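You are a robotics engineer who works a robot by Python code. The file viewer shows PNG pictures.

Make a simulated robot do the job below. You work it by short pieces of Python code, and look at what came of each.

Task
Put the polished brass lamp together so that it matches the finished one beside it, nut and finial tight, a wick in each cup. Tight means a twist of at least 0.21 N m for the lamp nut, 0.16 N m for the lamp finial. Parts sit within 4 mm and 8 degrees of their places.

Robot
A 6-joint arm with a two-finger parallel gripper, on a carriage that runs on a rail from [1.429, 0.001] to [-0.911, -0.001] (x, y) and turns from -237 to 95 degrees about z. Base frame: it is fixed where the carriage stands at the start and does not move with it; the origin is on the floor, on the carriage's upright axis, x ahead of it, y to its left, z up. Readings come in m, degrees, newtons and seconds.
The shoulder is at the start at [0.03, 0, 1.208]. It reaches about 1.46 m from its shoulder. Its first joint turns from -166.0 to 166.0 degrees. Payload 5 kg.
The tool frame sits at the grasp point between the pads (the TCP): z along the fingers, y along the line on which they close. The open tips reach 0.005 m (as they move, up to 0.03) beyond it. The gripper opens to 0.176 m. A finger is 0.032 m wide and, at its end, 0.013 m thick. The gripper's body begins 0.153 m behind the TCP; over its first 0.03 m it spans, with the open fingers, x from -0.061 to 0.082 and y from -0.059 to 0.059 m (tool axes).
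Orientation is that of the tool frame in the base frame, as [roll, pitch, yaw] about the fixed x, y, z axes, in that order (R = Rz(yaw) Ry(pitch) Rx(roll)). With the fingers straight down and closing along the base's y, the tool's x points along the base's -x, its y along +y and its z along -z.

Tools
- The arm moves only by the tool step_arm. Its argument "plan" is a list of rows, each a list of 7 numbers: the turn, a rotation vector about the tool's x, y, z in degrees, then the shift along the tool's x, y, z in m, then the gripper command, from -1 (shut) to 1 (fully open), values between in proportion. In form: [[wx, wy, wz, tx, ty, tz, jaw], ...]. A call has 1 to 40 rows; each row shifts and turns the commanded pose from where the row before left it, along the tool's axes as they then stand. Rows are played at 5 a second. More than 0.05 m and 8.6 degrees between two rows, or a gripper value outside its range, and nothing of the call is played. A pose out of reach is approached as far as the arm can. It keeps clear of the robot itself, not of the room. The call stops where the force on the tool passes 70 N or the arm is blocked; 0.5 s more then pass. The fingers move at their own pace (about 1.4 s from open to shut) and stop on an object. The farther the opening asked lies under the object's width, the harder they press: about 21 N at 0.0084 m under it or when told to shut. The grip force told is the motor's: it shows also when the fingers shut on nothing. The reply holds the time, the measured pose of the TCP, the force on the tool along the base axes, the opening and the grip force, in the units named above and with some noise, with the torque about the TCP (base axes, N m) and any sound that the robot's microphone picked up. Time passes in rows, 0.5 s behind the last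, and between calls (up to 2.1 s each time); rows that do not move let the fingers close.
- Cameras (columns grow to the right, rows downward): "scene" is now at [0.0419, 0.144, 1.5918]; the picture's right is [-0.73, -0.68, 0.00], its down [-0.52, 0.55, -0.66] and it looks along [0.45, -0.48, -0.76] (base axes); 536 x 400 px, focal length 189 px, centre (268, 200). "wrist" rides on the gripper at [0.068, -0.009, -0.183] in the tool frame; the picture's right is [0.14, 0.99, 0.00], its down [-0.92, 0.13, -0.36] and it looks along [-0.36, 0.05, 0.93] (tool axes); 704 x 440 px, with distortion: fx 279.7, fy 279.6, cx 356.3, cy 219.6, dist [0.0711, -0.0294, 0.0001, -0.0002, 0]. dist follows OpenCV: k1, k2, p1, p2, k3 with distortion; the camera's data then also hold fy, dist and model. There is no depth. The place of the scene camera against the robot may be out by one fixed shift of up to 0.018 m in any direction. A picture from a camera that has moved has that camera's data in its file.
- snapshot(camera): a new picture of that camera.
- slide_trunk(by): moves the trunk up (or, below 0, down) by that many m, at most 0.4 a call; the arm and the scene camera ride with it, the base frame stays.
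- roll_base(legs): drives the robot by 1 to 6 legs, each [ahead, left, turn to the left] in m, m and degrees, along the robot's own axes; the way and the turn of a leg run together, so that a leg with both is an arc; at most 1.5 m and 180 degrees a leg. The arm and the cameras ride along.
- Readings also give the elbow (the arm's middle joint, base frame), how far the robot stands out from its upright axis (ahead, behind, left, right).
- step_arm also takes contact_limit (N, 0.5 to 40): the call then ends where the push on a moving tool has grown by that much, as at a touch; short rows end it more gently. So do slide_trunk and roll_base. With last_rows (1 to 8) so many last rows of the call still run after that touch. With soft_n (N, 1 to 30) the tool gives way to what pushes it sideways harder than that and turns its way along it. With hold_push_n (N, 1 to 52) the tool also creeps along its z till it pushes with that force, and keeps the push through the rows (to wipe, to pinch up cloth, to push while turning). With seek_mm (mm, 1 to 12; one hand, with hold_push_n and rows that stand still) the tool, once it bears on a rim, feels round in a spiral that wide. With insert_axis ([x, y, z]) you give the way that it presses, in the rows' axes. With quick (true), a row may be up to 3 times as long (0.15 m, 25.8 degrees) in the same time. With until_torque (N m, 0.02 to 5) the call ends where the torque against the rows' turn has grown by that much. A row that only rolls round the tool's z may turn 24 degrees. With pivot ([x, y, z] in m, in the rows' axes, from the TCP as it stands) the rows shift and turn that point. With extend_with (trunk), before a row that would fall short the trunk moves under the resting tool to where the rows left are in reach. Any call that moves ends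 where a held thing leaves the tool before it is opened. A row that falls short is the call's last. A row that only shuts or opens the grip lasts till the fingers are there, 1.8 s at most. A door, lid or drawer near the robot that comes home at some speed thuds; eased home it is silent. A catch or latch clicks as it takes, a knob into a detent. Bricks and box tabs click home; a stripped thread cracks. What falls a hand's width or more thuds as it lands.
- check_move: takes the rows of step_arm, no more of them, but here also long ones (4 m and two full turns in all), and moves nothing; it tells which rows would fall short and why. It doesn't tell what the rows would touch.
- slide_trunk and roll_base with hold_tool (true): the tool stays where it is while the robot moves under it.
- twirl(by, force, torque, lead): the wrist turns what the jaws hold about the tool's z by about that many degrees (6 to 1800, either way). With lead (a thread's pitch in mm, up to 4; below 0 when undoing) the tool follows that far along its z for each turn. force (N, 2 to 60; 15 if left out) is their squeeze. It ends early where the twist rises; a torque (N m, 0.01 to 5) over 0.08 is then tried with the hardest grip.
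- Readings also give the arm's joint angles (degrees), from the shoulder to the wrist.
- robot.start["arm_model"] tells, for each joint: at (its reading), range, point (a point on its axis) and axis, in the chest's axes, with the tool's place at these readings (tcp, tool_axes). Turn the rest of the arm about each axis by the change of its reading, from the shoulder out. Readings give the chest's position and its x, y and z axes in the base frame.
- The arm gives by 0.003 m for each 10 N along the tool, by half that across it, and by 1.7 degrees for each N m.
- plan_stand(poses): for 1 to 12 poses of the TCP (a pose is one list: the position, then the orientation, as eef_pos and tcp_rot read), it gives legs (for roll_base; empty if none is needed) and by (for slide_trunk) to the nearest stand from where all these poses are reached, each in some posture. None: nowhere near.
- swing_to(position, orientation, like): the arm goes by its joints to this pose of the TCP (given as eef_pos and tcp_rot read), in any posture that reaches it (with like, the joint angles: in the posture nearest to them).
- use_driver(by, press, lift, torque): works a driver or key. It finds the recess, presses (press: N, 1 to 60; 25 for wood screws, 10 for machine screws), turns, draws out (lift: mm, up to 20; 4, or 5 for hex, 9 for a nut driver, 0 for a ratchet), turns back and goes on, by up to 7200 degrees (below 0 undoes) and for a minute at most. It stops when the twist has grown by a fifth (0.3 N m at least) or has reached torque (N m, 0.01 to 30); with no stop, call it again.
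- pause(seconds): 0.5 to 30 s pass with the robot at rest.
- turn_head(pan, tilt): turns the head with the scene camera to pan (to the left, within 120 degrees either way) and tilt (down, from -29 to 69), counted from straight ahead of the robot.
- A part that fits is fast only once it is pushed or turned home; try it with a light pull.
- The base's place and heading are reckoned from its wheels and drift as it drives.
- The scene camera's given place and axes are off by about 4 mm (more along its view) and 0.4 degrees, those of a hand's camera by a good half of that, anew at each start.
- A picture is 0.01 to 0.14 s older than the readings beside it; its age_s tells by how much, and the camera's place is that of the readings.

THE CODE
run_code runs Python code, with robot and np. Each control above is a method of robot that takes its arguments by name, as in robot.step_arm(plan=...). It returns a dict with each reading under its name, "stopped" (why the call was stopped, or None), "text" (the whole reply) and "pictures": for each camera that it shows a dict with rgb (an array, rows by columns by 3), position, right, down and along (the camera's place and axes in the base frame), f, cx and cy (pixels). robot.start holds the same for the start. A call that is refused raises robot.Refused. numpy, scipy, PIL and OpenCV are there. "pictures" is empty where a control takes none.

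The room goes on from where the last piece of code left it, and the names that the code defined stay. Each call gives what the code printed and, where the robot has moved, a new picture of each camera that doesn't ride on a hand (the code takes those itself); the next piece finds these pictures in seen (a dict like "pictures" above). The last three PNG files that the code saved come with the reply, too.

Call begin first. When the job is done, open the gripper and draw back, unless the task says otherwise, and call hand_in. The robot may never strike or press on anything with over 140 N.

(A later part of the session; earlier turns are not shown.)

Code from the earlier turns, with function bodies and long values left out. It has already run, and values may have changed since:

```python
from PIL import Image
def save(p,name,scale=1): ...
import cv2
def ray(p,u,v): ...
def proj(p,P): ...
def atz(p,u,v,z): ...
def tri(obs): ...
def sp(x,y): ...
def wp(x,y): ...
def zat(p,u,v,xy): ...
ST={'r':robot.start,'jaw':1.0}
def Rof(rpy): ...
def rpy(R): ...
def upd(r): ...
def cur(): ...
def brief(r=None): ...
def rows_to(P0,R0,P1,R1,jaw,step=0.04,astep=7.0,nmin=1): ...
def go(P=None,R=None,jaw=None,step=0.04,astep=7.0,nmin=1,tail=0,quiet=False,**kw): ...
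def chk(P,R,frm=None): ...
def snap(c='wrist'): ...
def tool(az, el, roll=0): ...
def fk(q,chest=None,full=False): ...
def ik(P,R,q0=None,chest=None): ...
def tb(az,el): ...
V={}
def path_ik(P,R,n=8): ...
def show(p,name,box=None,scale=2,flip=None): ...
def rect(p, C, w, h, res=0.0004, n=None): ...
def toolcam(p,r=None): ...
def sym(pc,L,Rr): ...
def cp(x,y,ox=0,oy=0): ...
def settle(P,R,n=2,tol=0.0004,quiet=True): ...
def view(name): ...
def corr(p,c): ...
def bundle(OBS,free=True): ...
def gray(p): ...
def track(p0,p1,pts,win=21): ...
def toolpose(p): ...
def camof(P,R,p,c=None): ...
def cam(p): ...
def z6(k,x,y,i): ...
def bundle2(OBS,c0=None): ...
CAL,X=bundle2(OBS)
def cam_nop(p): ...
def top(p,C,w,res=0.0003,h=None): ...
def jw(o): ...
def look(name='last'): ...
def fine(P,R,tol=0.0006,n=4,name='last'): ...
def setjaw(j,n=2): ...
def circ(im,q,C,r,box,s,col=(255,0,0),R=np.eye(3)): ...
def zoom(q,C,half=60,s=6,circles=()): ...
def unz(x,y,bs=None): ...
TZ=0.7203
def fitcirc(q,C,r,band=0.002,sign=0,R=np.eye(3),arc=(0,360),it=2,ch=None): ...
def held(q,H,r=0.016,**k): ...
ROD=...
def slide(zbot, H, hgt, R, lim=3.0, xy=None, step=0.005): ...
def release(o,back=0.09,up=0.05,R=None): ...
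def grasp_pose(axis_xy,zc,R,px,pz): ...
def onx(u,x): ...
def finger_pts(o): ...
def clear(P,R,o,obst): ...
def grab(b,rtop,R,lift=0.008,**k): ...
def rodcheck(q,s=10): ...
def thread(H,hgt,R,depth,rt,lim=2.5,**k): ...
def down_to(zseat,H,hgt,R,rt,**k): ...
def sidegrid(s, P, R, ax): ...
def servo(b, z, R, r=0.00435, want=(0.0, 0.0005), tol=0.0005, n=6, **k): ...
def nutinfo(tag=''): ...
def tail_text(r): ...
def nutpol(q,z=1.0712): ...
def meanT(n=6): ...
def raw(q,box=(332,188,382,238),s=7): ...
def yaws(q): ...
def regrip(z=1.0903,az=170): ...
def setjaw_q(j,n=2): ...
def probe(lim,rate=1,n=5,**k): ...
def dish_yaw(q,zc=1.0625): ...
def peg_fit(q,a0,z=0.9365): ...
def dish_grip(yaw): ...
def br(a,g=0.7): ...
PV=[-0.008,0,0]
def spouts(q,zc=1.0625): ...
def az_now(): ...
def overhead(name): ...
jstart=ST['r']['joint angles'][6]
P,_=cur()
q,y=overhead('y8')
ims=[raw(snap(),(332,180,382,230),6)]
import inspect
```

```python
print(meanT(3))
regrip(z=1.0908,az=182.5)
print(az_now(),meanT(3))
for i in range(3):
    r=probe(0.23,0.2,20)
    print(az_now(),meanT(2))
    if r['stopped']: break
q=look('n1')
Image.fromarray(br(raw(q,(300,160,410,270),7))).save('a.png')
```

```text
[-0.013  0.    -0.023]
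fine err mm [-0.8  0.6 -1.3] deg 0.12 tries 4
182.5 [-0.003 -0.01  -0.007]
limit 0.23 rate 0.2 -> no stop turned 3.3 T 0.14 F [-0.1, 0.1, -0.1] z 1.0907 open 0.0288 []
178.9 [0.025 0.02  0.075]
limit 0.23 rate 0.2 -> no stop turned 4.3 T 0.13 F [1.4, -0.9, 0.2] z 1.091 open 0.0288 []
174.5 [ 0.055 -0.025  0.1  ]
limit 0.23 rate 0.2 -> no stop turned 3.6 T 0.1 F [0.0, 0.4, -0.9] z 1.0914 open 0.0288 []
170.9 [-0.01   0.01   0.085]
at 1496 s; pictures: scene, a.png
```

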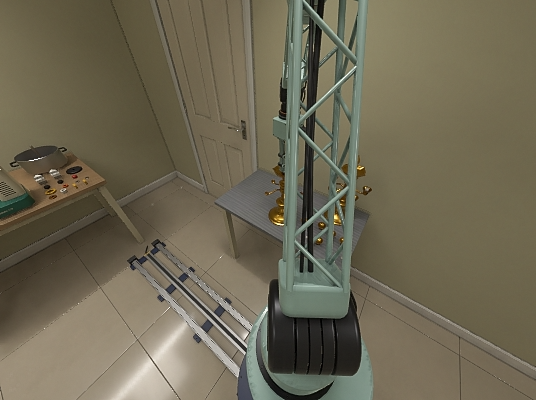

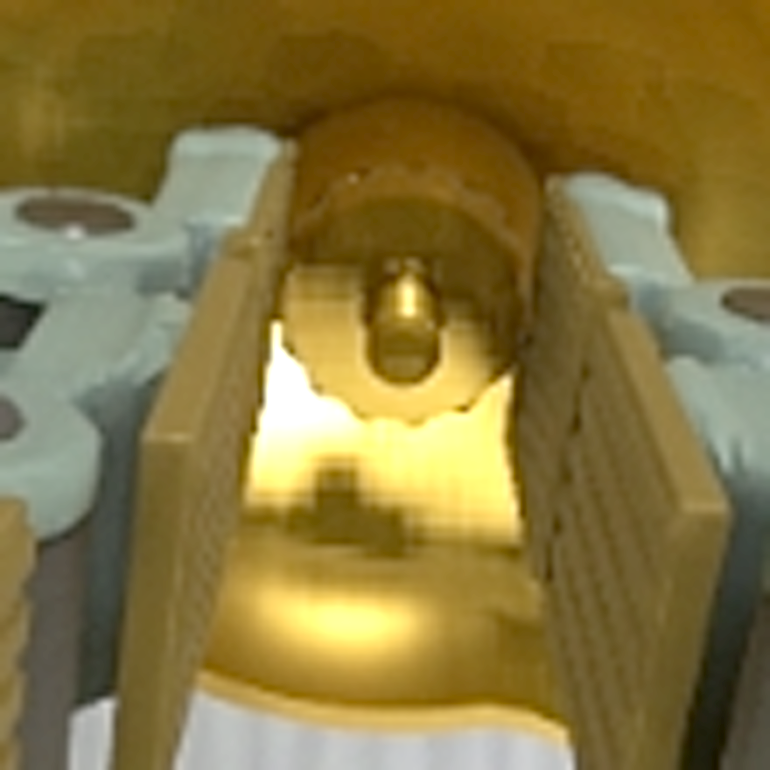

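```python
setjaw_q(jw(0.045))
P,R=cur();go(P+[0,0,0.035],R,step=0.01,quiet=True)
ST['sp']=54
q,y=overhead('y9')
Image.fromarray(br(top(q,[*ROD[:2],1.0625],0.26,0.0004))).save('a.png')
show(q,'b.png',scale=1.5)
```

```text
dish 23.9 spider 52.9 [(53.3, 0.0959, 0.01257, 0.25), (52.9, 0.0965, 0.01224, 0.11), (52.6, 0.0968, 0.01182, 0.23), (52.8, 0.0973, 0.01132, 0.12), (53.0, 0.0971, 0.01118, 0.08)]
at 1502 s; pictures: scene, a.png, b.png
```

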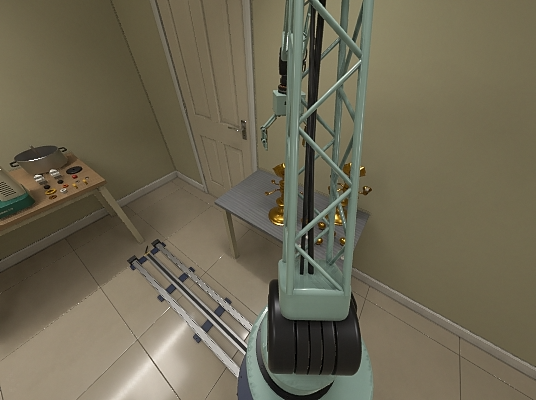

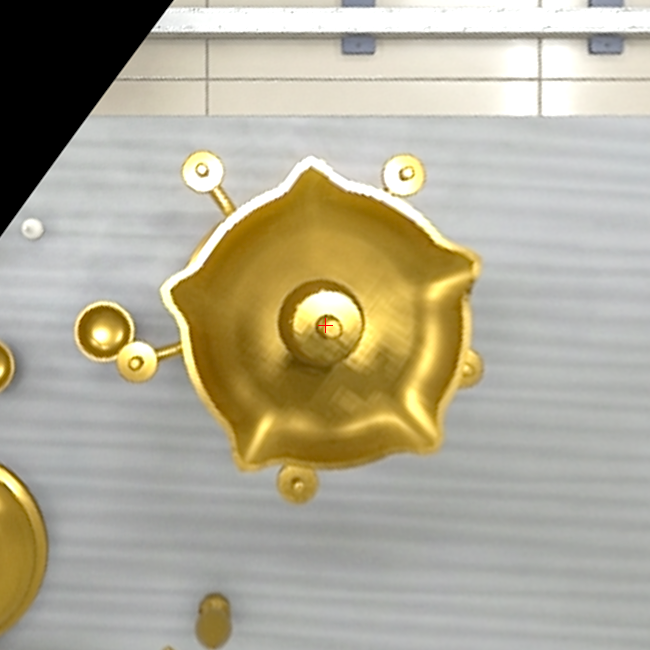

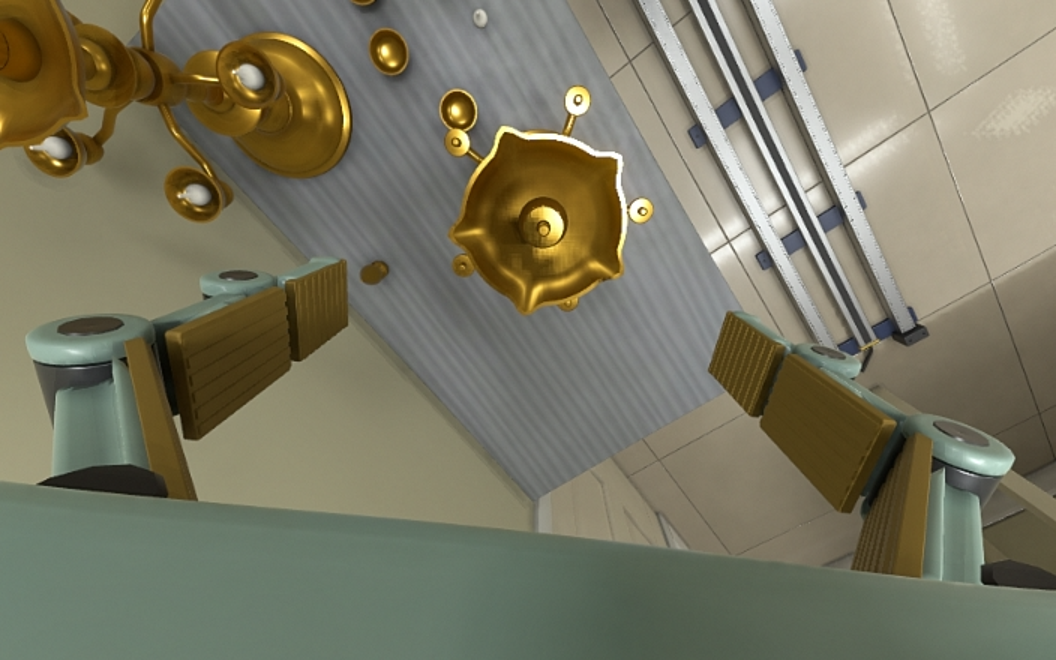

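```python
Rn=tool(179.4,90)
go([ROD[0],ROD[1],1.125],Rn,jaw=jw(0.045),quiet=True,tail=2)
fine([ROD[0],ROD[1],1.115],Rn,tol=0.001,n=2)
regrip(z=1.0908,az=179.4)
q=look('n2');ims=[br(raw(q,(325,190,390,235),7))]
print(az_now(),meanT(2))
r=probe(0.24,0.25,6);print(az_now())
r=upd(robot.pause(seconds=0.5));print(r['wrist_torque'])
r=probe(0.24,0.25,6);print(az_now())
r=upd(robot.pause(seconds=0.5));print(r['wrist_torque'])
q=look('n3');ims.append(br(raw(q,(325,190,390,235),7)))
Image.fromarray(np.hstack(ims)).save('a.png')
```

```text
fine err mm [-0.3 -0.7 -1.1] deg 0.3 tries 1
fine err mm [-0.7 -1.1 -0.7] deg 0.22 tries 4
179.54100000000003 [-0.02  -0.065  0.035]
limit 0.24 rate 0.25 -> no stop turned 1.0 T 0.09 F [-0.2, 1.4, -2.4] z 1.0889 open 0.0283 []
178.2
[0.03, 0.02, 0.06]
limit 0.24 rate 0.25 -> no stop turned 1.3 T 0.1 F [1.5, 2.5, 1.0] z 1.089 open 0.0288 []
177.0
[-0.02, 0.0, 0.08]
at 1520 s; pictures: scene, a.png
```

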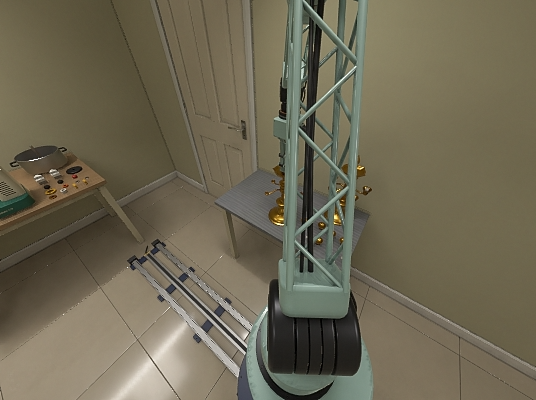

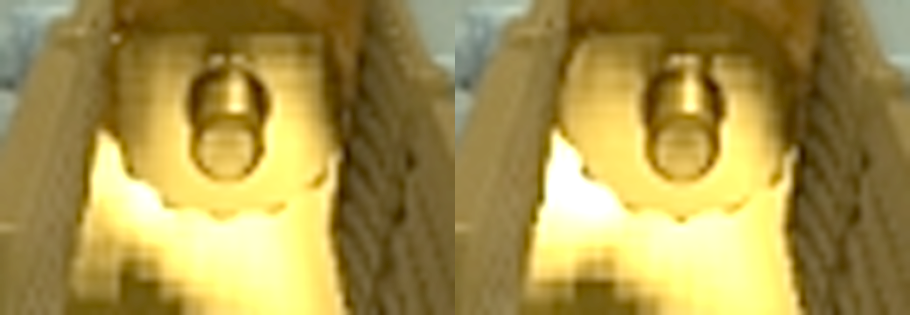

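```python
for k in range(3):
    regrip(z=1.0908,az=179.0-k*1.0)
    print(az_now(),meanT(2))
    r=probe(0.23,1,5);print(az_now())
    r=upd(robot.pause(seconds=0.5));print(r['wrist_torque'])
    q=look('n3');ims.append(br(raw(q,(325,190,390,235),7)))
Image.fromarray(np.hstack(ims[-3:])).save('a.png')
```

```text
fine err mm [ 0.6 -0.1  0.5] deg 0.21 tries 1
179.2 [ 0.075 -0.025 -0.005]
limit 0.23 rate 1 -> stopped in row 5:  turned 4.9 T -0.04 F [-0.9, 0.2, 0.4] z 1.0908 open 0.0285 []
174.20000000000002
[0.04, 0.0, 0.0]
fine err mm [ 0.   0.7 -0.6] deg 0.44 tries 4
177.6 [-0.01  -0.01  -0.015]
limit 0.23 rate 1 -> no stop turned 4.3 T 0.2 F [2.1, -2.8, -1.0] z 1.09 open 0.0287 []
173.3
[-0.04, -0.06, 0.12]
fine err mm [ 0.3  0.2 -0.1] deg 0.26 tries 1
177.0 [-0.025  0.02  -0.035]
limit 0.23 rate 1 -> no stop turned 4.6 T 0.23 F [-0.4, 0.0, 3.0] z 1.0911 open 0.0287 []
172.5
[-0.01, -0.03, 0.12]
at 1550 s; pictures: scene, a.png
```

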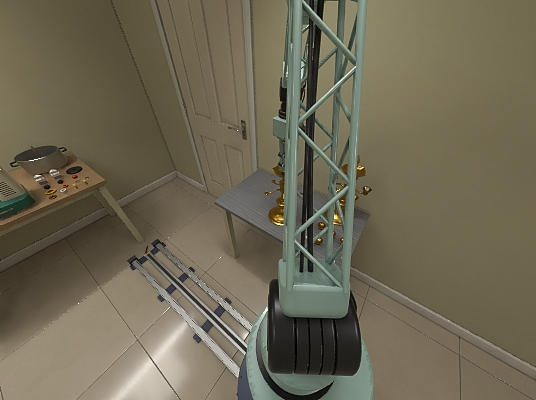

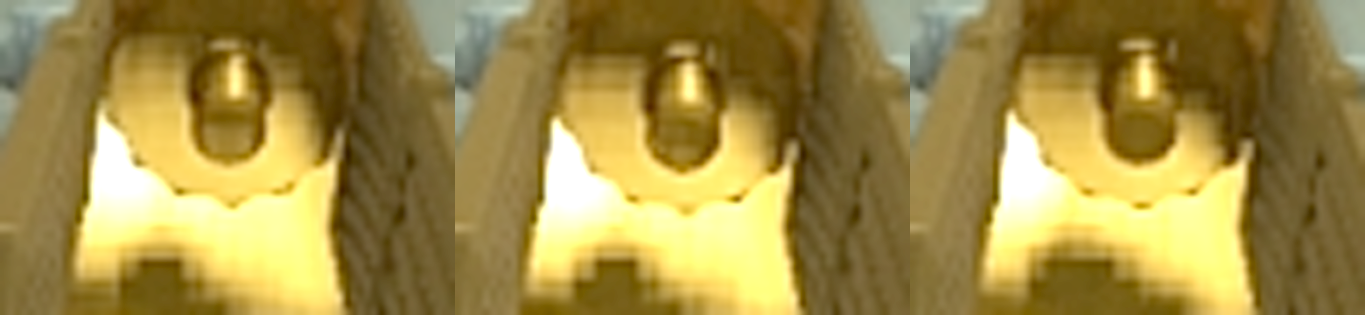

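```python
setjaw_q(jw(0.045))
P,R=cur();go(P+[0,0,0.035],R,step=0.01,quiet=True)
ST['sp']=52
q,y=overhead('y10')
Image.fromarray(br(top(q,[*ROD[:2],1.0625],0.26,0.0004))).save('a.png')
Image.fromarray(br(top(q,[*ROD[:2],1.0703],0.04,0.00006))).save('b.png')
```

```text
dish 21.3 spider 51.9 [(52.7, 0.0961, 0.01208, 0.12), (52.2, 0.0971, 0.01231, 0.12), (51.4, 0.0978, 0.01173, 0.24), (51.3, 0.0971, 0.0114, 0.11), (51.9, 0.0956, 0.01162, 0.1)]
at 1555 s; pictures: scene, a.png, b.png
```

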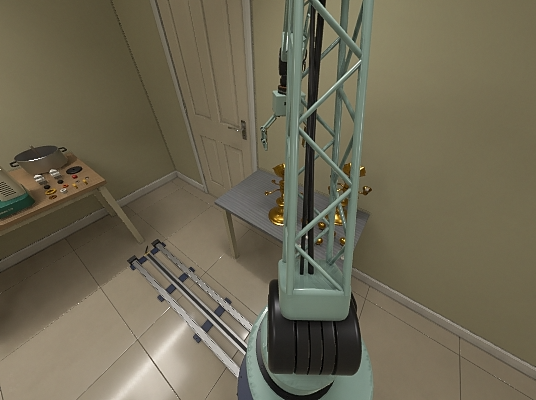

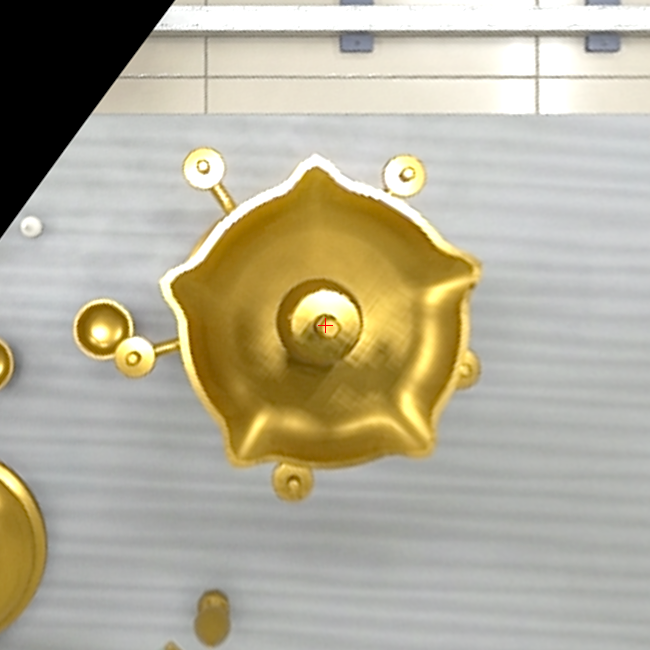

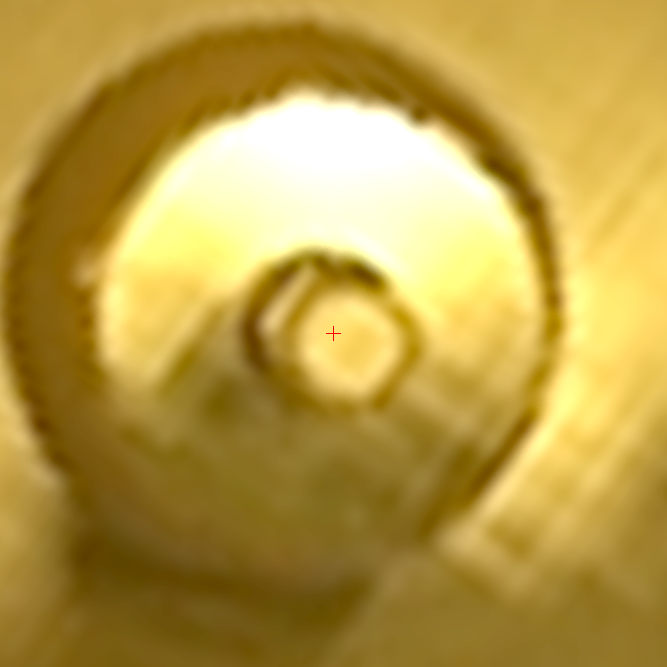

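```python
Rn=tool(174,90)
go([ROD[0],ROD[1],1.125],Rn,jaw=jw(0.045),quiet=True,tail=2)
fine([ROD[0],ROD[1],1.115],Rn,tol=0.001,n=2)
ims=[]
for k in range(4):
    regrip(z=1.0908,az=174.5-k*1.0)
    print(az_now(),meanT(2))
    q=look('n2');a=br(raw(q,(330,195,385,230),7))
    r=probe(0.24,1,5);print(az_now())
    q=look('n3');ims.append(np.vstack([a,br(raw(q,(330,195,385,230),7))]))
Image.fromarray(np.hstack(ims)).save('a.png')
```

```text
fine err mm [-0.1 -0.9 -0.2] deg 0.36 tries 2
fine err mm [ 0.5 -0.2 -0.5] deg 0.22 tries 2
174.6 [ 0.015 -0.01  -0.015]
limit 0.24 rate 1 -> no stop turned 4.0 T 0.17 F [-1.6, 2.4, 0.2] z 1.0902 open 0.0287 []
170.0
fine err mm [-0.4  0.3 -0.3] deg 0.32 tries 0
173.5 [ 0.035  0.015 -0.005]
limit 0.24 rate 1 -> stopped in row 5:  turned 3.5 T 0.01 F [-0.3, 0.0, -1.2] z 1.0903 open 0.0288 []
170.1
fine err mm [-0.9  0.3 -0.6] deg 0.18 tries 4
172.4 [0.035 0.025 0.   ]
limit 0.24 rate 1 -> stopped in row 4:  turned 3.5 T -0.02 F [0.3, -0.1, -1.1] z 1.0898 open 0.0287 []
169.0
fine err mm [-0.8  1.5  0.7] deg 0.45 tries 4
171.5 [-0.075  0.015  0.005]
limit 0.24 rate 1 -> stopped in row 4:  turned 2.8 T -0.02 F [0.4, -0.6, 0.6] z 1.0893 open 0.0288 []
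168.6
at 1599 s; pictures: scene, a.png
```

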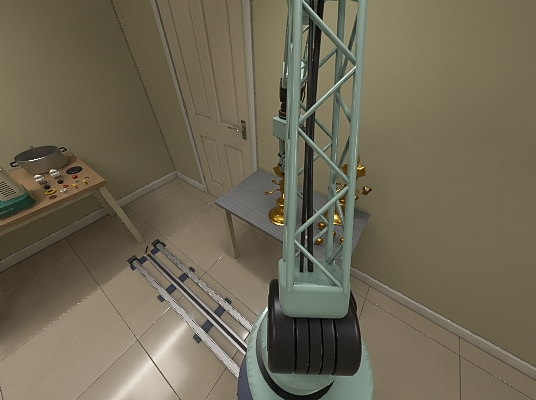

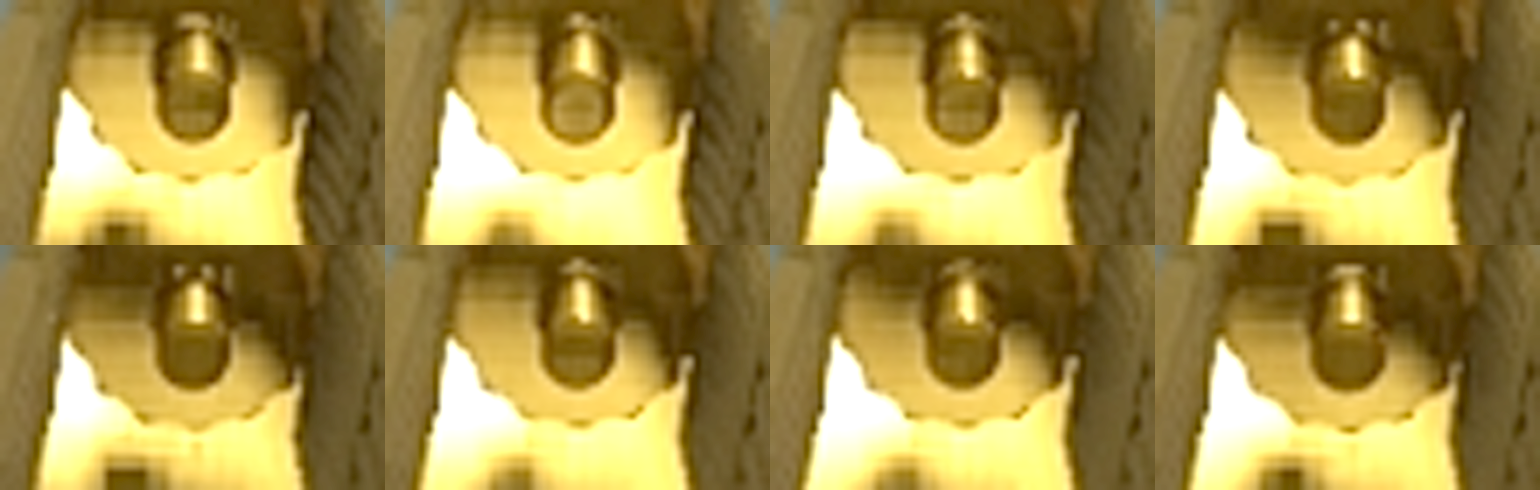

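```python
setjaw_q(jw(0.045))
P,R=cur();go(P+[0,0,0.035],R,step=0.01,quiet=True)
ST['sp']=51
q,y=overhead('y11')
Image.fromarray(br(top(q,[*ROD[:2],1.0625],0.26,0.0004))).save('a.png')
show(q,'b.png',scale=1.5)
```

```text
dish 19.4 spider 51.4 [(51.5, 0.0975, 0.01232, 0.19), (50.4, 0.0964, 0.01252, 0.1), (50.4, 0.0959, 0.01157, 0.15), (51.4, 0.0962, 0.01139, 0.11), (51.7, 0.0964, 0.01199, 0.13)]
at 1603 s; pictures: scene, a.png, b.png
```

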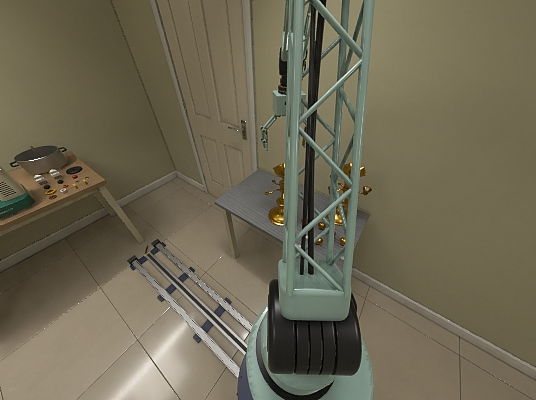

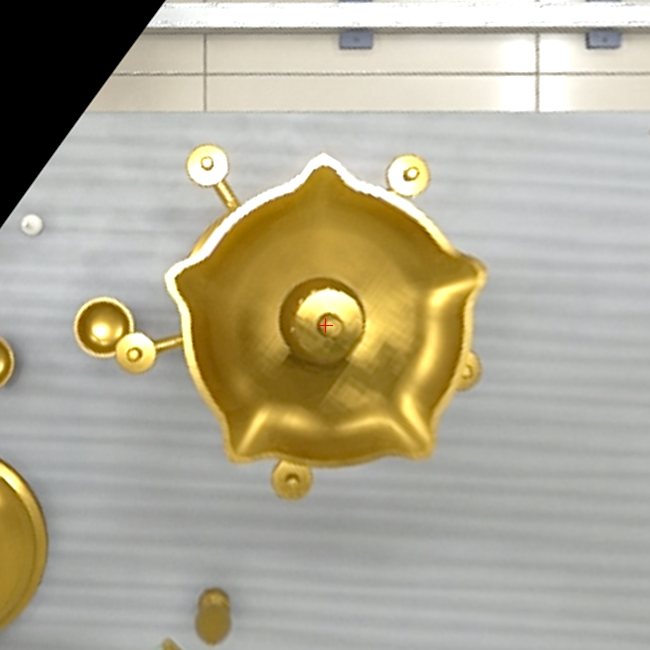

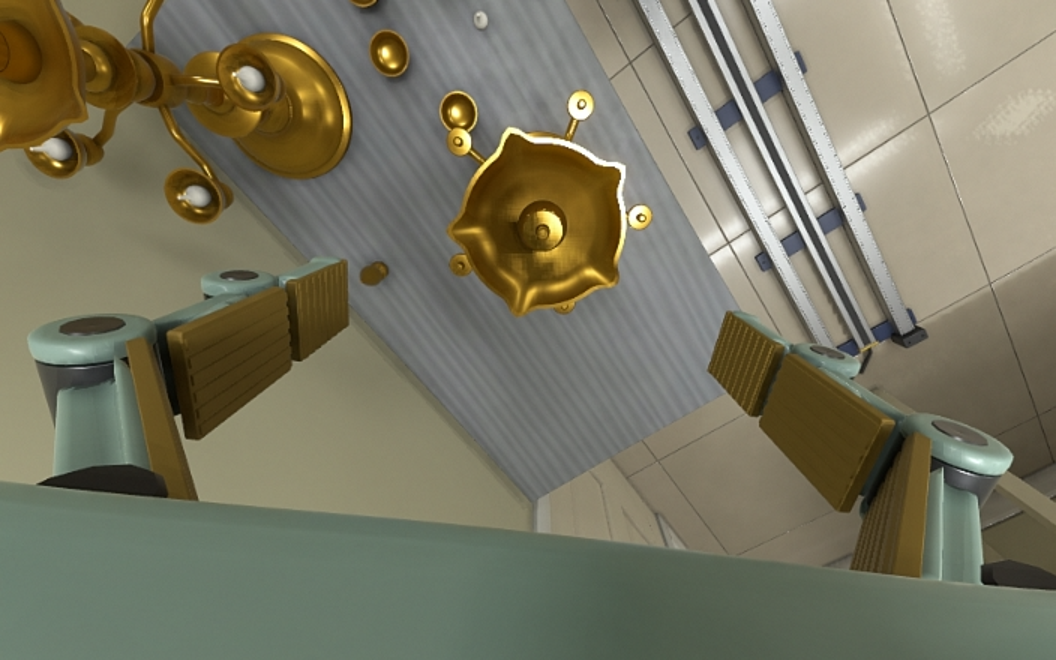

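```python
FIN=np.array([0.475,-0.853,TZ+0.035])
L=[]
for k,p in V.items():
    if not k.endswith('c'): continue
    try:
        uv=np.array(proj(p,FIN)).ravel();d=np.linalg.norm(FIN-np.array(p['position']))
        el=np.degrees(np.arcsin((p['position'][2]-FIN[2])/d))
        if 20<uv[0]<684 and 20<uv[1]<420: L.append((round(d,2),k,round(el),np.round(uv)))
    except Exception as e: print(k,e)
L.sort(key=lambda x:x[0]);print(L)
ims=[]
for d,k,el,uv in L[:12]:
    im=rect(V[k],FIN,0.06,0.1,0.0003);cv2.putText(im,k,(5,320),0,0.5,(255,0,0),1);ims.append(br(im))
while len(ims)%6: ims.append(np.zeros_like(ims[0]))
Image.fromarray(np.vstack([np.hstack(ims[i:i+6]) for i in range(0,len(ims),6)])).save('a.png')
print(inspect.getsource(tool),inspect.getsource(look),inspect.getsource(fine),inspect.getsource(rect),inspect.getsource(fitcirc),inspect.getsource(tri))
```

```text
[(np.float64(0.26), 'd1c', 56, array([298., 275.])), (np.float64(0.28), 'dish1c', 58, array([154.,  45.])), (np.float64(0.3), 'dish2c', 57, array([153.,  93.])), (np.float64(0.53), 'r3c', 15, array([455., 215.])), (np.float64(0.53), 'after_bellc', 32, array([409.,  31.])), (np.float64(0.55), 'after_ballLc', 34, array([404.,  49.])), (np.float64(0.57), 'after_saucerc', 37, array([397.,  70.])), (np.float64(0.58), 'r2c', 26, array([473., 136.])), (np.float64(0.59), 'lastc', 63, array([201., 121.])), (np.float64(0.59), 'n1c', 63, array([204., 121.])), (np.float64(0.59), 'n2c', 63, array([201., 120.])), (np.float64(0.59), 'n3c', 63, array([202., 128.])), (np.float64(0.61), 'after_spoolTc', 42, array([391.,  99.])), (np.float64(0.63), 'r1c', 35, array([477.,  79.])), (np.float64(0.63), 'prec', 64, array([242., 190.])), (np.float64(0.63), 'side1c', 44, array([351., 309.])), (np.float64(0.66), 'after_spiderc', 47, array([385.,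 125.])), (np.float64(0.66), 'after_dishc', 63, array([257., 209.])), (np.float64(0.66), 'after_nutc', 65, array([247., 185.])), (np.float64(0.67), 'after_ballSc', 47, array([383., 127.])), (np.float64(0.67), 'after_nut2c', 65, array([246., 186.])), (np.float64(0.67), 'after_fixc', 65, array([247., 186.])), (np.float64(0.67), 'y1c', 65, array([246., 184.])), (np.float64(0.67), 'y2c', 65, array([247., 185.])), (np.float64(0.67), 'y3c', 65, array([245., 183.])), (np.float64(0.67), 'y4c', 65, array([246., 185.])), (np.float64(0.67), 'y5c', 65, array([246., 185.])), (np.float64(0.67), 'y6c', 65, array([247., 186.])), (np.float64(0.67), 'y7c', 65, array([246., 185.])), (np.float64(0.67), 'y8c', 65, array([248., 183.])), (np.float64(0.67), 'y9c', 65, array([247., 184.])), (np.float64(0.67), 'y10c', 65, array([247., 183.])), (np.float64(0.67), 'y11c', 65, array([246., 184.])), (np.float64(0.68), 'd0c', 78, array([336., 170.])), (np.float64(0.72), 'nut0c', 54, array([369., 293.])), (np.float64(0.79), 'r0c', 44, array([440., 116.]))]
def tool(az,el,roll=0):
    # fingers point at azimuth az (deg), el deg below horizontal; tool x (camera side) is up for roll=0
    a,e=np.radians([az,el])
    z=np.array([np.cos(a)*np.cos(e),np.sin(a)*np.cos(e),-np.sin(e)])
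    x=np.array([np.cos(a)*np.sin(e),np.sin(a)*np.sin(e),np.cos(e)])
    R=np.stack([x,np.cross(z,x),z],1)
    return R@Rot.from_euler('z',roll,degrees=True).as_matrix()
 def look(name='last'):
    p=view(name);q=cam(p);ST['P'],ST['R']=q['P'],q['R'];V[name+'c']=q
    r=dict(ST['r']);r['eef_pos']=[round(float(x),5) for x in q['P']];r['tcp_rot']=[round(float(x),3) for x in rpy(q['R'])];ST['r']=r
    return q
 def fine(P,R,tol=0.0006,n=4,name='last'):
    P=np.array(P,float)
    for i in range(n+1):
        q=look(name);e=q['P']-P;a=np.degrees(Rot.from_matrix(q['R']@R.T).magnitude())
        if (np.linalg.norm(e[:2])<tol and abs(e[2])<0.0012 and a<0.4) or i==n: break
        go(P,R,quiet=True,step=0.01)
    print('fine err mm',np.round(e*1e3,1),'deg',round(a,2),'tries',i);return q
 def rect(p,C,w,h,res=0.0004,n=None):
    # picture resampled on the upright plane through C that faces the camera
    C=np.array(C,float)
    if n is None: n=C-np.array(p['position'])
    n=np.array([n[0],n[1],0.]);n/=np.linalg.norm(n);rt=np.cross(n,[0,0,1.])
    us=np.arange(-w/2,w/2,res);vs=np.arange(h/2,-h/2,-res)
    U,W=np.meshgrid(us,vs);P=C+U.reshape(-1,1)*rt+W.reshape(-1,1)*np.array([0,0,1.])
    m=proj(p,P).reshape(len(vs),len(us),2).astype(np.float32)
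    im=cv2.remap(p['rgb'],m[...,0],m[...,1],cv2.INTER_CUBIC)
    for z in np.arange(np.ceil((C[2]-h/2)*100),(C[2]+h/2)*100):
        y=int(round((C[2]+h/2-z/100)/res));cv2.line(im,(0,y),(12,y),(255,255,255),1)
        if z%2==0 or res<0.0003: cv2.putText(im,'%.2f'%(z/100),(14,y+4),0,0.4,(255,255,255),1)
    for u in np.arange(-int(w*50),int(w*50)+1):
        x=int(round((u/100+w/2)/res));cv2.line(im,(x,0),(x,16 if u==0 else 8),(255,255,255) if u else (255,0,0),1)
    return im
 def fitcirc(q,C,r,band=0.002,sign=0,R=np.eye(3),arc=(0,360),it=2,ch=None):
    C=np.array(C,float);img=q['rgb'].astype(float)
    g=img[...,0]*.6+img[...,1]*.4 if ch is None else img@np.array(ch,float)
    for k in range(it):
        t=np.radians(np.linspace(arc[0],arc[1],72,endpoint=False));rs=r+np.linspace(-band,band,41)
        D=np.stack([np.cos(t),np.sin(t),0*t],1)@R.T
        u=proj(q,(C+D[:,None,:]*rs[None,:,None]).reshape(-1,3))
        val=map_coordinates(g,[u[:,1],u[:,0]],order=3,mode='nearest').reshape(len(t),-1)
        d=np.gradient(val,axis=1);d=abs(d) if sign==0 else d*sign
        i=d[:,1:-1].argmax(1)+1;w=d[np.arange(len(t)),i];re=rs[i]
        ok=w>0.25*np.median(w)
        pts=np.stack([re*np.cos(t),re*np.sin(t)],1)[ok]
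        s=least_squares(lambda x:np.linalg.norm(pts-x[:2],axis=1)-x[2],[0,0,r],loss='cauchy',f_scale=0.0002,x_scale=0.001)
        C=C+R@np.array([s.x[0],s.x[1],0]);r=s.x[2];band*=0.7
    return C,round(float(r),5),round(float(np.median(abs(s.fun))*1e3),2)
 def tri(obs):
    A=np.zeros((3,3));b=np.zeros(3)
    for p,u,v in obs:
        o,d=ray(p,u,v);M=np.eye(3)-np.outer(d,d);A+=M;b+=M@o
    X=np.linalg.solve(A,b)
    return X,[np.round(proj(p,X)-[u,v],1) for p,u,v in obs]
at 1603 s; pictures: a.png
```

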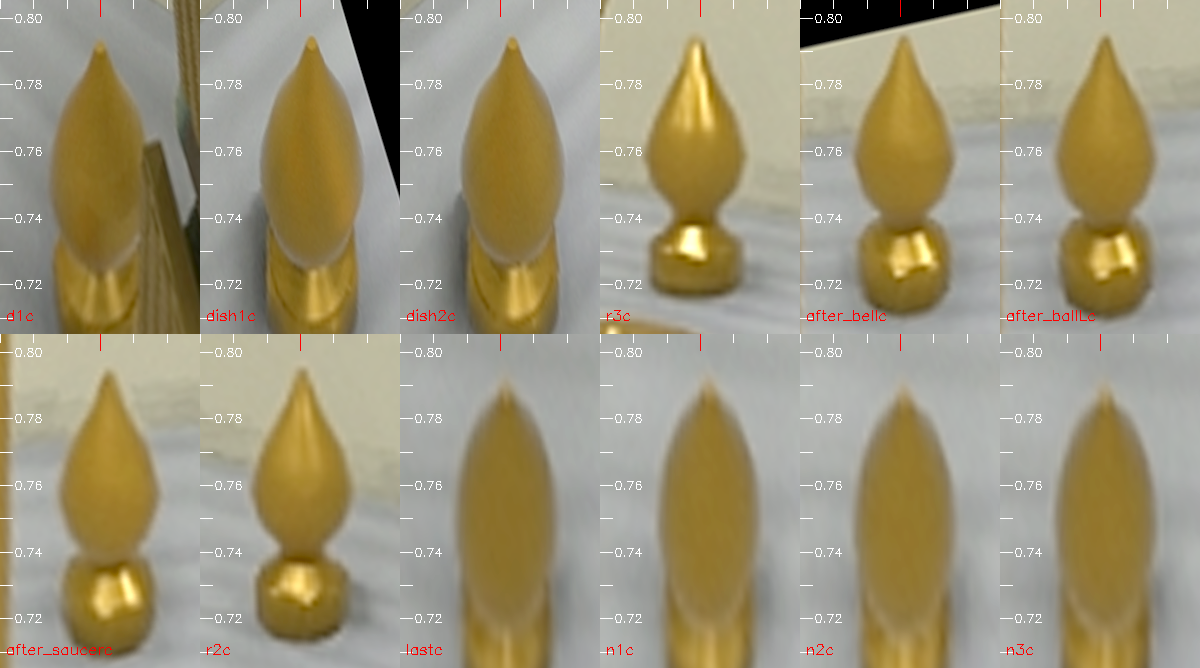

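```python
RF=tool(120,100)
FIN=np.array([0.4755,-0.853])
G=np.array([FIN[0],FIN[1],0.758])
print(ik(G,RF),ik(G-RF[:,2]*0.1,RF))
r=go(G-RF[:,2]*0.42,RF,jaw=jw(0.06),quiet=True)
r=go(G-RF[:,2]*0.2,RF,step=0.03,quiet=True,tail=2);q1=look('f1')
r=go(G-RF[:,2]*0.09,RF,step=0.02,tail=2);q=look('f2')
show(q,'a.png',scale=1.5)
Image.fromarray(np.hstack([br(zoom(p,[*FIN,0.76],45,7,[([*FIN,0.759],0.0148),([*FIN,0.7203],0.014),([*FIN,0.795],0.001)])) for p in (q1,q)])).save('b.png')
```

```text
(array([ 68.1,  61.9,   0. ,  88.7,   4.2,  19.5, -12. ]), 0.0) (array([ 68.3,  54. ,   0. ,  92.8,   3.6,  23.3, -11.5]), 0.0)
pos [0.4677, -0.8378, 0.8468] rot [-180.0, 9.8, 120.1] F [0.1, -0.3, 0.4] T [-0.01, -0.01, 0.02] open 0.0595 grip 0.0 J [69.1, 54.9, 0.0, 92.4, 3.3, 23.2, -11.3] stop None
at 1610 s; pictures: scene, a.png, b.png
```

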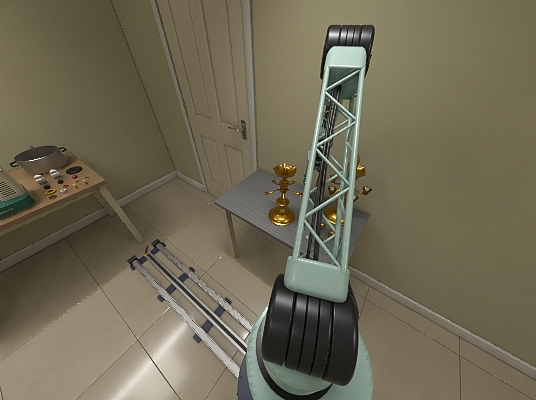

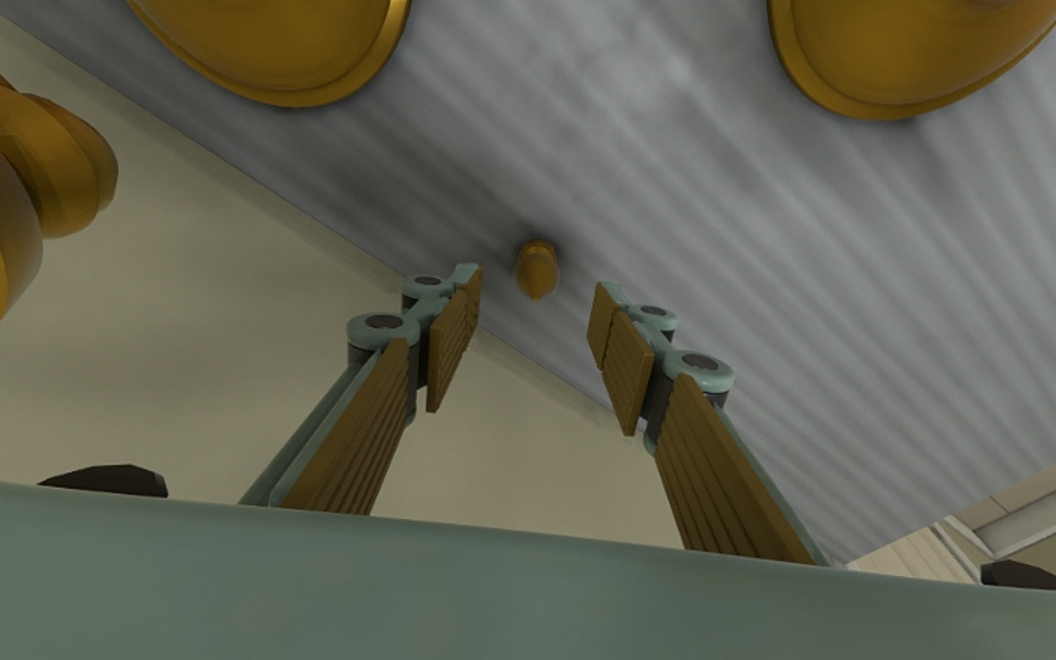

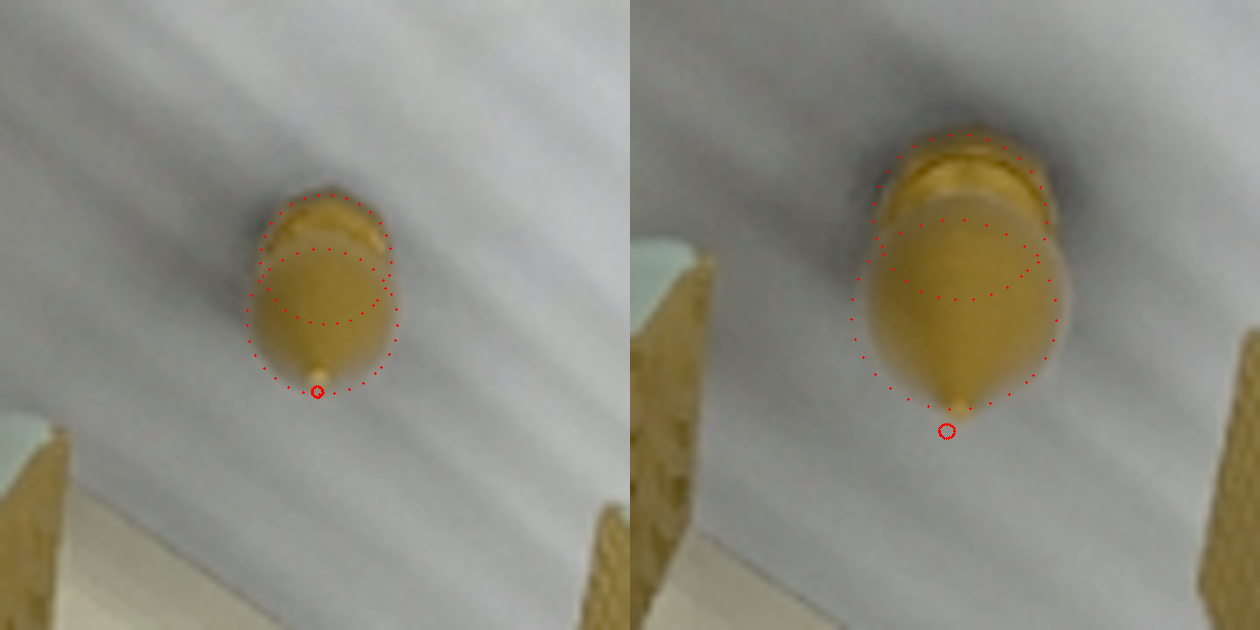

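```python
T0=np.array([*FIN,0.795])
u1=proj(V['f1c'],T0).ravel()+np.array([2,-15])/7;u2=proj(V['f2c'],T0).ravel()+np.array([13,-23])/7
for z in (0.793,0.795): print(atz(V['f1c'],*u1,z),atz(V['f2c'],*u2,z))
FIN=(0.3*atz(V['f1c'],*u1,0.7945)+0.7*atz(V['f2c'],*u2,0.7945))[:2];print(FIN)
# want the flame's widest ring (z .759) on the pad, 0.002 in front of the TCP
G=np.array([*FIN,0.759])-RF@np.array([-0.002,0,0.000])
r=go(G-RF[:,2]*0.04,RF,step=0.01,quiet=True,contact_limit=3,tail=1)
q=look('f3')
Image.fromarray(br(zoom(q,[*FIN,0.76],55,7,[([*FIN,0.759],0.0148),([*FIN,0.7203],0.014),([*FIN,0.7945],0.001)]))).save('b.png')
print(G,q['P'],r['stopped'])
```

```text
[ 0.4745 -0.8512  0.793 ] [ 0.4754 -0.8502  0.793 ]
[ 0.4741 -0.8505  0.795 ] [ 0.4748 -0.8494  0.795 ]
[ 0.4747 -0.8499]
Traceback (most recent call last):
  File "code119", line 9, in <module>
    Image.fromarray(br(zoom(q,[*FIN,0.76],55,7,[([*FIN,0.759],0.0148),([*FIN,0.7203],0.014),([*FIN,0.7945],0.001)]))).save('b.png')
                       ~~~~^^^^^^^^^^^^^^^^^^^^^^^^^^^^^^^^^^^^^^^^^^^^^^^^^^^^^^^^^^^^^^^^^^^^^^^^^^^^^^^^^^^^^^^^
  File "code25", line 23, in zoom
    im=cv2.resize(q['rgb'][box[1]:box[3],box[0]:box[2]],None,fx=s,fy=s,interpolation=cv2.INTER_CUBIC)
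cv2.error: OpenCV(4.12.0) /io/opencv/modules/imgproc/src/resize.cpp:4208: error: (-215:Assertion failed) !ssize.empty() in function 'resize'
at 1613 s; pictures: scene
```

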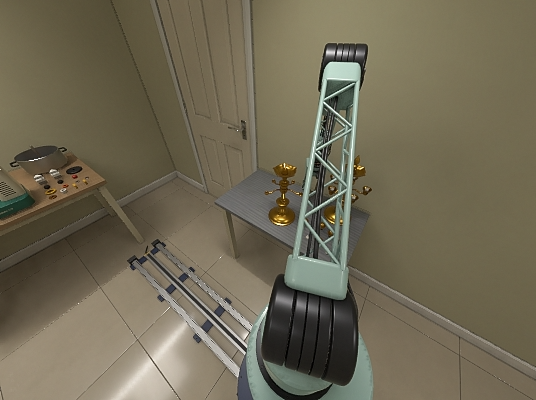

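```python
print(G,q['P'],r['stopped'],proj(q,[*FIN,0.76]));brief(ST['r'])
show(q,'a.png',scale=1.5)
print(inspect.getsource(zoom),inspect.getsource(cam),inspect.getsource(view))
```

```text
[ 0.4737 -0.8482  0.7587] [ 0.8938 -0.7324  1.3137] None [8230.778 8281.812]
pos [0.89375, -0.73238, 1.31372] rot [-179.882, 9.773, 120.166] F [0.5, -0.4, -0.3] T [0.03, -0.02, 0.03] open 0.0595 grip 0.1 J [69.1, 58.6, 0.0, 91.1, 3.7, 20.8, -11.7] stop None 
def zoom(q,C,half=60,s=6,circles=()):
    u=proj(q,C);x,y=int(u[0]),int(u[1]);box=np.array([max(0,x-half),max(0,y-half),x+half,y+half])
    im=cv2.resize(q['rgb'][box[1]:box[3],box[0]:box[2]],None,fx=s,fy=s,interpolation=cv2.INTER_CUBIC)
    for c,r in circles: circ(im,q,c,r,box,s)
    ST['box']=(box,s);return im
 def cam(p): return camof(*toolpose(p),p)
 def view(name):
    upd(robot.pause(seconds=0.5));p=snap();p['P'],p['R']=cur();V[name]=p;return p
at 1613 s; pictures: a.png
```

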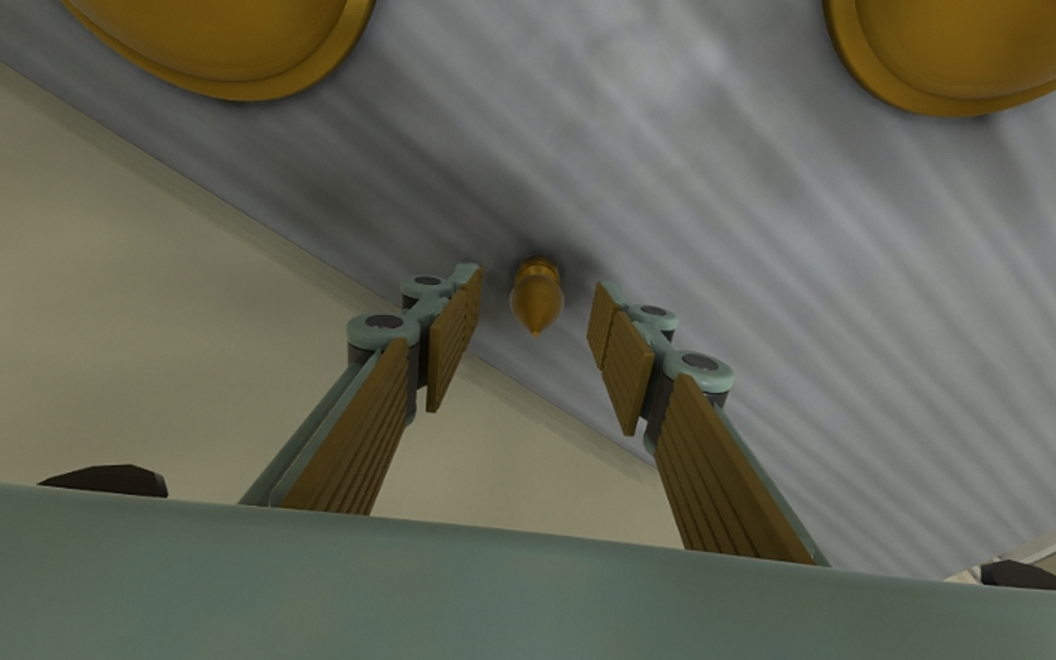

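```python
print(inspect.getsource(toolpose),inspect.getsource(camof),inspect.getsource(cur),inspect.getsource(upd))
import types
used=set()
for n,f in list(globals().items()):
    if isinstance(f,types.FunctionType) and f.__globals__ is globals():
        def names(c):
            s=set(c.co_names)
            for k in c.co_consts:
                if isinstance(k,types.CodeType): s|=names(k)
            return s
        used|={x for x in names(f.__code__) if x in globals() and not callable(globals()[x]) and not isinstance(globals()[x],types.ModuleType)}
print(sorted(used))
for k in ['y11','y10','f1','f2','n3']:
    p=V[k];c=V[k+'c'];print(k,c['R'].T@(np.array(p['position'])-c['P']))
```

```text
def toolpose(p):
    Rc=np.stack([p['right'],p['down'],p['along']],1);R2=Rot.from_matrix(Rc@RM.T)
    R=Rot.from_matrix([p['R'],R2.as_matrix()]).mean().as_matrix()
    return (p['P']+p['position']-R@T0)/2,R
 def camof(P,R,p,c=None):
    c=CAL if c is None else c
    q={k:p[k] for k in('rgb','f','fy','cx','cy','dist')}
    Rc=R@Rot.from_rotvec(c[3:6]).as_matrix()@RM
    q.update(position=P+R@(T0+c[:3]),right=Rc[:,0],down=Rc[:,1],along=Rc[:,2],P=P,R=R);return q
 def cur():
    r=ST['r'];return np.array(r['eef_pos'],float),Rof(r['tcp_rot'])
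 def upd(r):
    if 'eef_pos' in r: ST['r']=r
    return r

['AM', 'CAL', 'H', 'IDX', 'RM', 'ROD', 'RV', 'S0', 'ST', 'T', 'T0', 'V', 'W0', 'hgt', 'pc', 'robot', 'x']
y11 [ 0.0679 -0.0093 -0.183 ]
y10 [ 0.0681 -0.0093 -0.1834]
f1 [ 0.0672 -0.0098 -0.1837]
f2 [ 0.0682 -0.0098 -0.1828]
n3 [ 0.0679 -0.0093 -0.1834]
at 1613 s; pictures: none, as the robot has not moved
```

```python
c=V['f2c'];T0=c['R'].T@(c['position']-c['P'])-CAL[:3]
c=V['y9c'];print(T0.tolist(),(c['R'].T@(c['position']-c['P'])-CAL[:3]).tolist(),CAL)
T0_SAVE=T0.copy()
q=look('f3');brief(ST['r'])
Image.fromarray(br(zoom(q,[*FIN,0.76],55,7,[([*FIN,0.759],0.0148),([*FIN,0.7203],0.014),([*FIN,0.7945],0.001)]))).save('b.png')
print(G,q['P'],G-RF[:,2]*0.04)
```

```text
[0.06771334669016292, -0.009184098795917662, -0.1834072731504342] [0.06771334669016281, -0.009184098795917663, -0.1834072731504341] [-0.0012 -0.0003 -0.0045  0.0005  0.0028  0.0019]
pos [0.46879, -0.84284, 0.79786] rot [-179.88, 9.773, 120.167] F [-0.6, -0.5, -0.1] T [-0.03, -0.04, -0.01] open 0.0595 grip 0.1 J [69.1, 58.6, 0.0, 91.1, 3.7, 20.7, -11.7] stop None 
[ 0.4737 -0.8482  0.7587] [ 0.4688 -0.8428  0.7979] [ 0.4702 -0.8422  0.798 ]
at 1613 s; pictures: scene, b.png
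```

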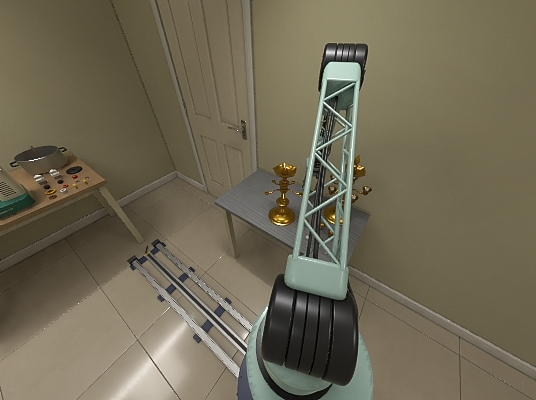

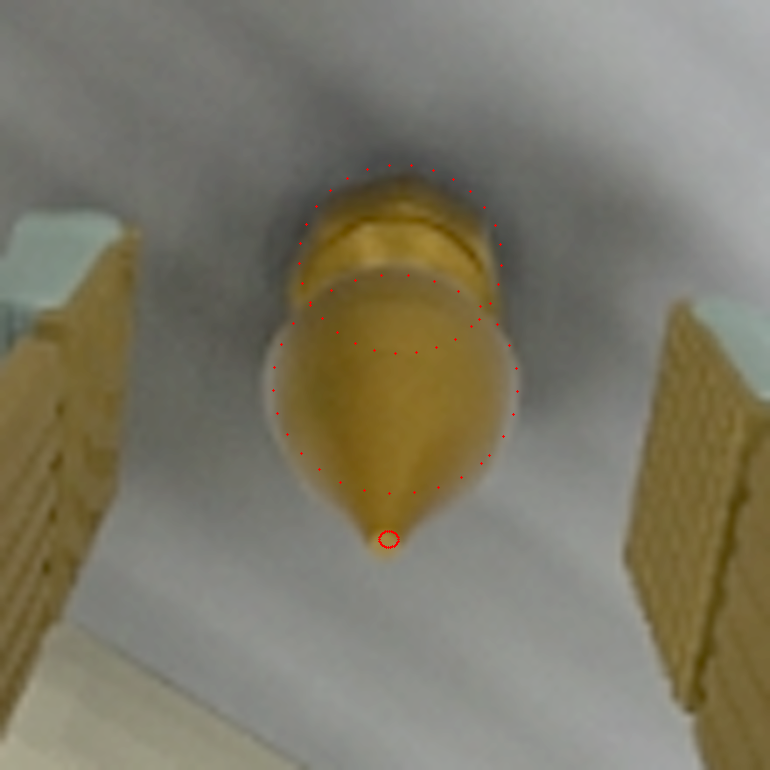

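```python
FIN=FIN+(-0.0008*RF[:,0]-0.0003*RF[:,1])[:2]
G=np.array([*FIN,0.759])-RF@np.array([0,0.0005,0.003])
setjaw_q(jw(0.05))
r=go(G,RF,step=0.005,quiet=True,contact_limit=3);print(r['stopped'])
q=fine(G,RF,tol=0.0007,n=3)
setjaw_q(jw(0.036));setjaw(-1,3)
q=look('f4');a=br(zoom(q,[*FIN,0.76],55,6,[([*FIN,0.759],0.0153),([*FIN,0.7945],0.001)]))
Hf=q['R'].T@(np.array([*FIN,0.759])-q['P']);upf=q['R'].T@np.array([0,0,1.]);print(Hf,upf)
go(q['P']+[0,0,0.012],RF,step=0.003)
q=look('f5');C=q['P']+q['R']@Hf;U=q['R']@upf
b=br(zoom(q,C,55,6,[(C,0.0153),(C+U*0.0355,0.001)]))
Image.fromarray(np.hstack([a,b])).save('b.png');print(ST['r']['opening'],ST['r']['mean force'])
```

```text
None
fine err mm [ 0.1 -0.2 -1.1] deg 0.13 tries 0
pos [0.4747, -0.8506, 0.7607] rot [179.9, 10.0, 120.1] F [-1.4, 0.6, 0.2] T [0.01, 0.0, 0.02] open 0.0299 grip 20.7 J [68.9, 61.6, 0.0, 89.1, 4.3, 19.3, -12.2] stop None 
[-0.0001  0.0006  0.002 ] [-0.1746 -0.0008 -0.9846]
pos [0.4754, -0.8516, 0.7743] rot [-180.0, 10.0, 120.1] F [0.2, 0.4, -0.7] T [0.0, -0.01, 0.0] open 0.0299 grip 20.4 J [68.9, 60.7, 0.0, 89.3, 4.1, 20.0, -12.0] stop None 
0.0299 [-0.17, 0.09, -2.59]
at 1621 s; pictures: scene, b.png
```

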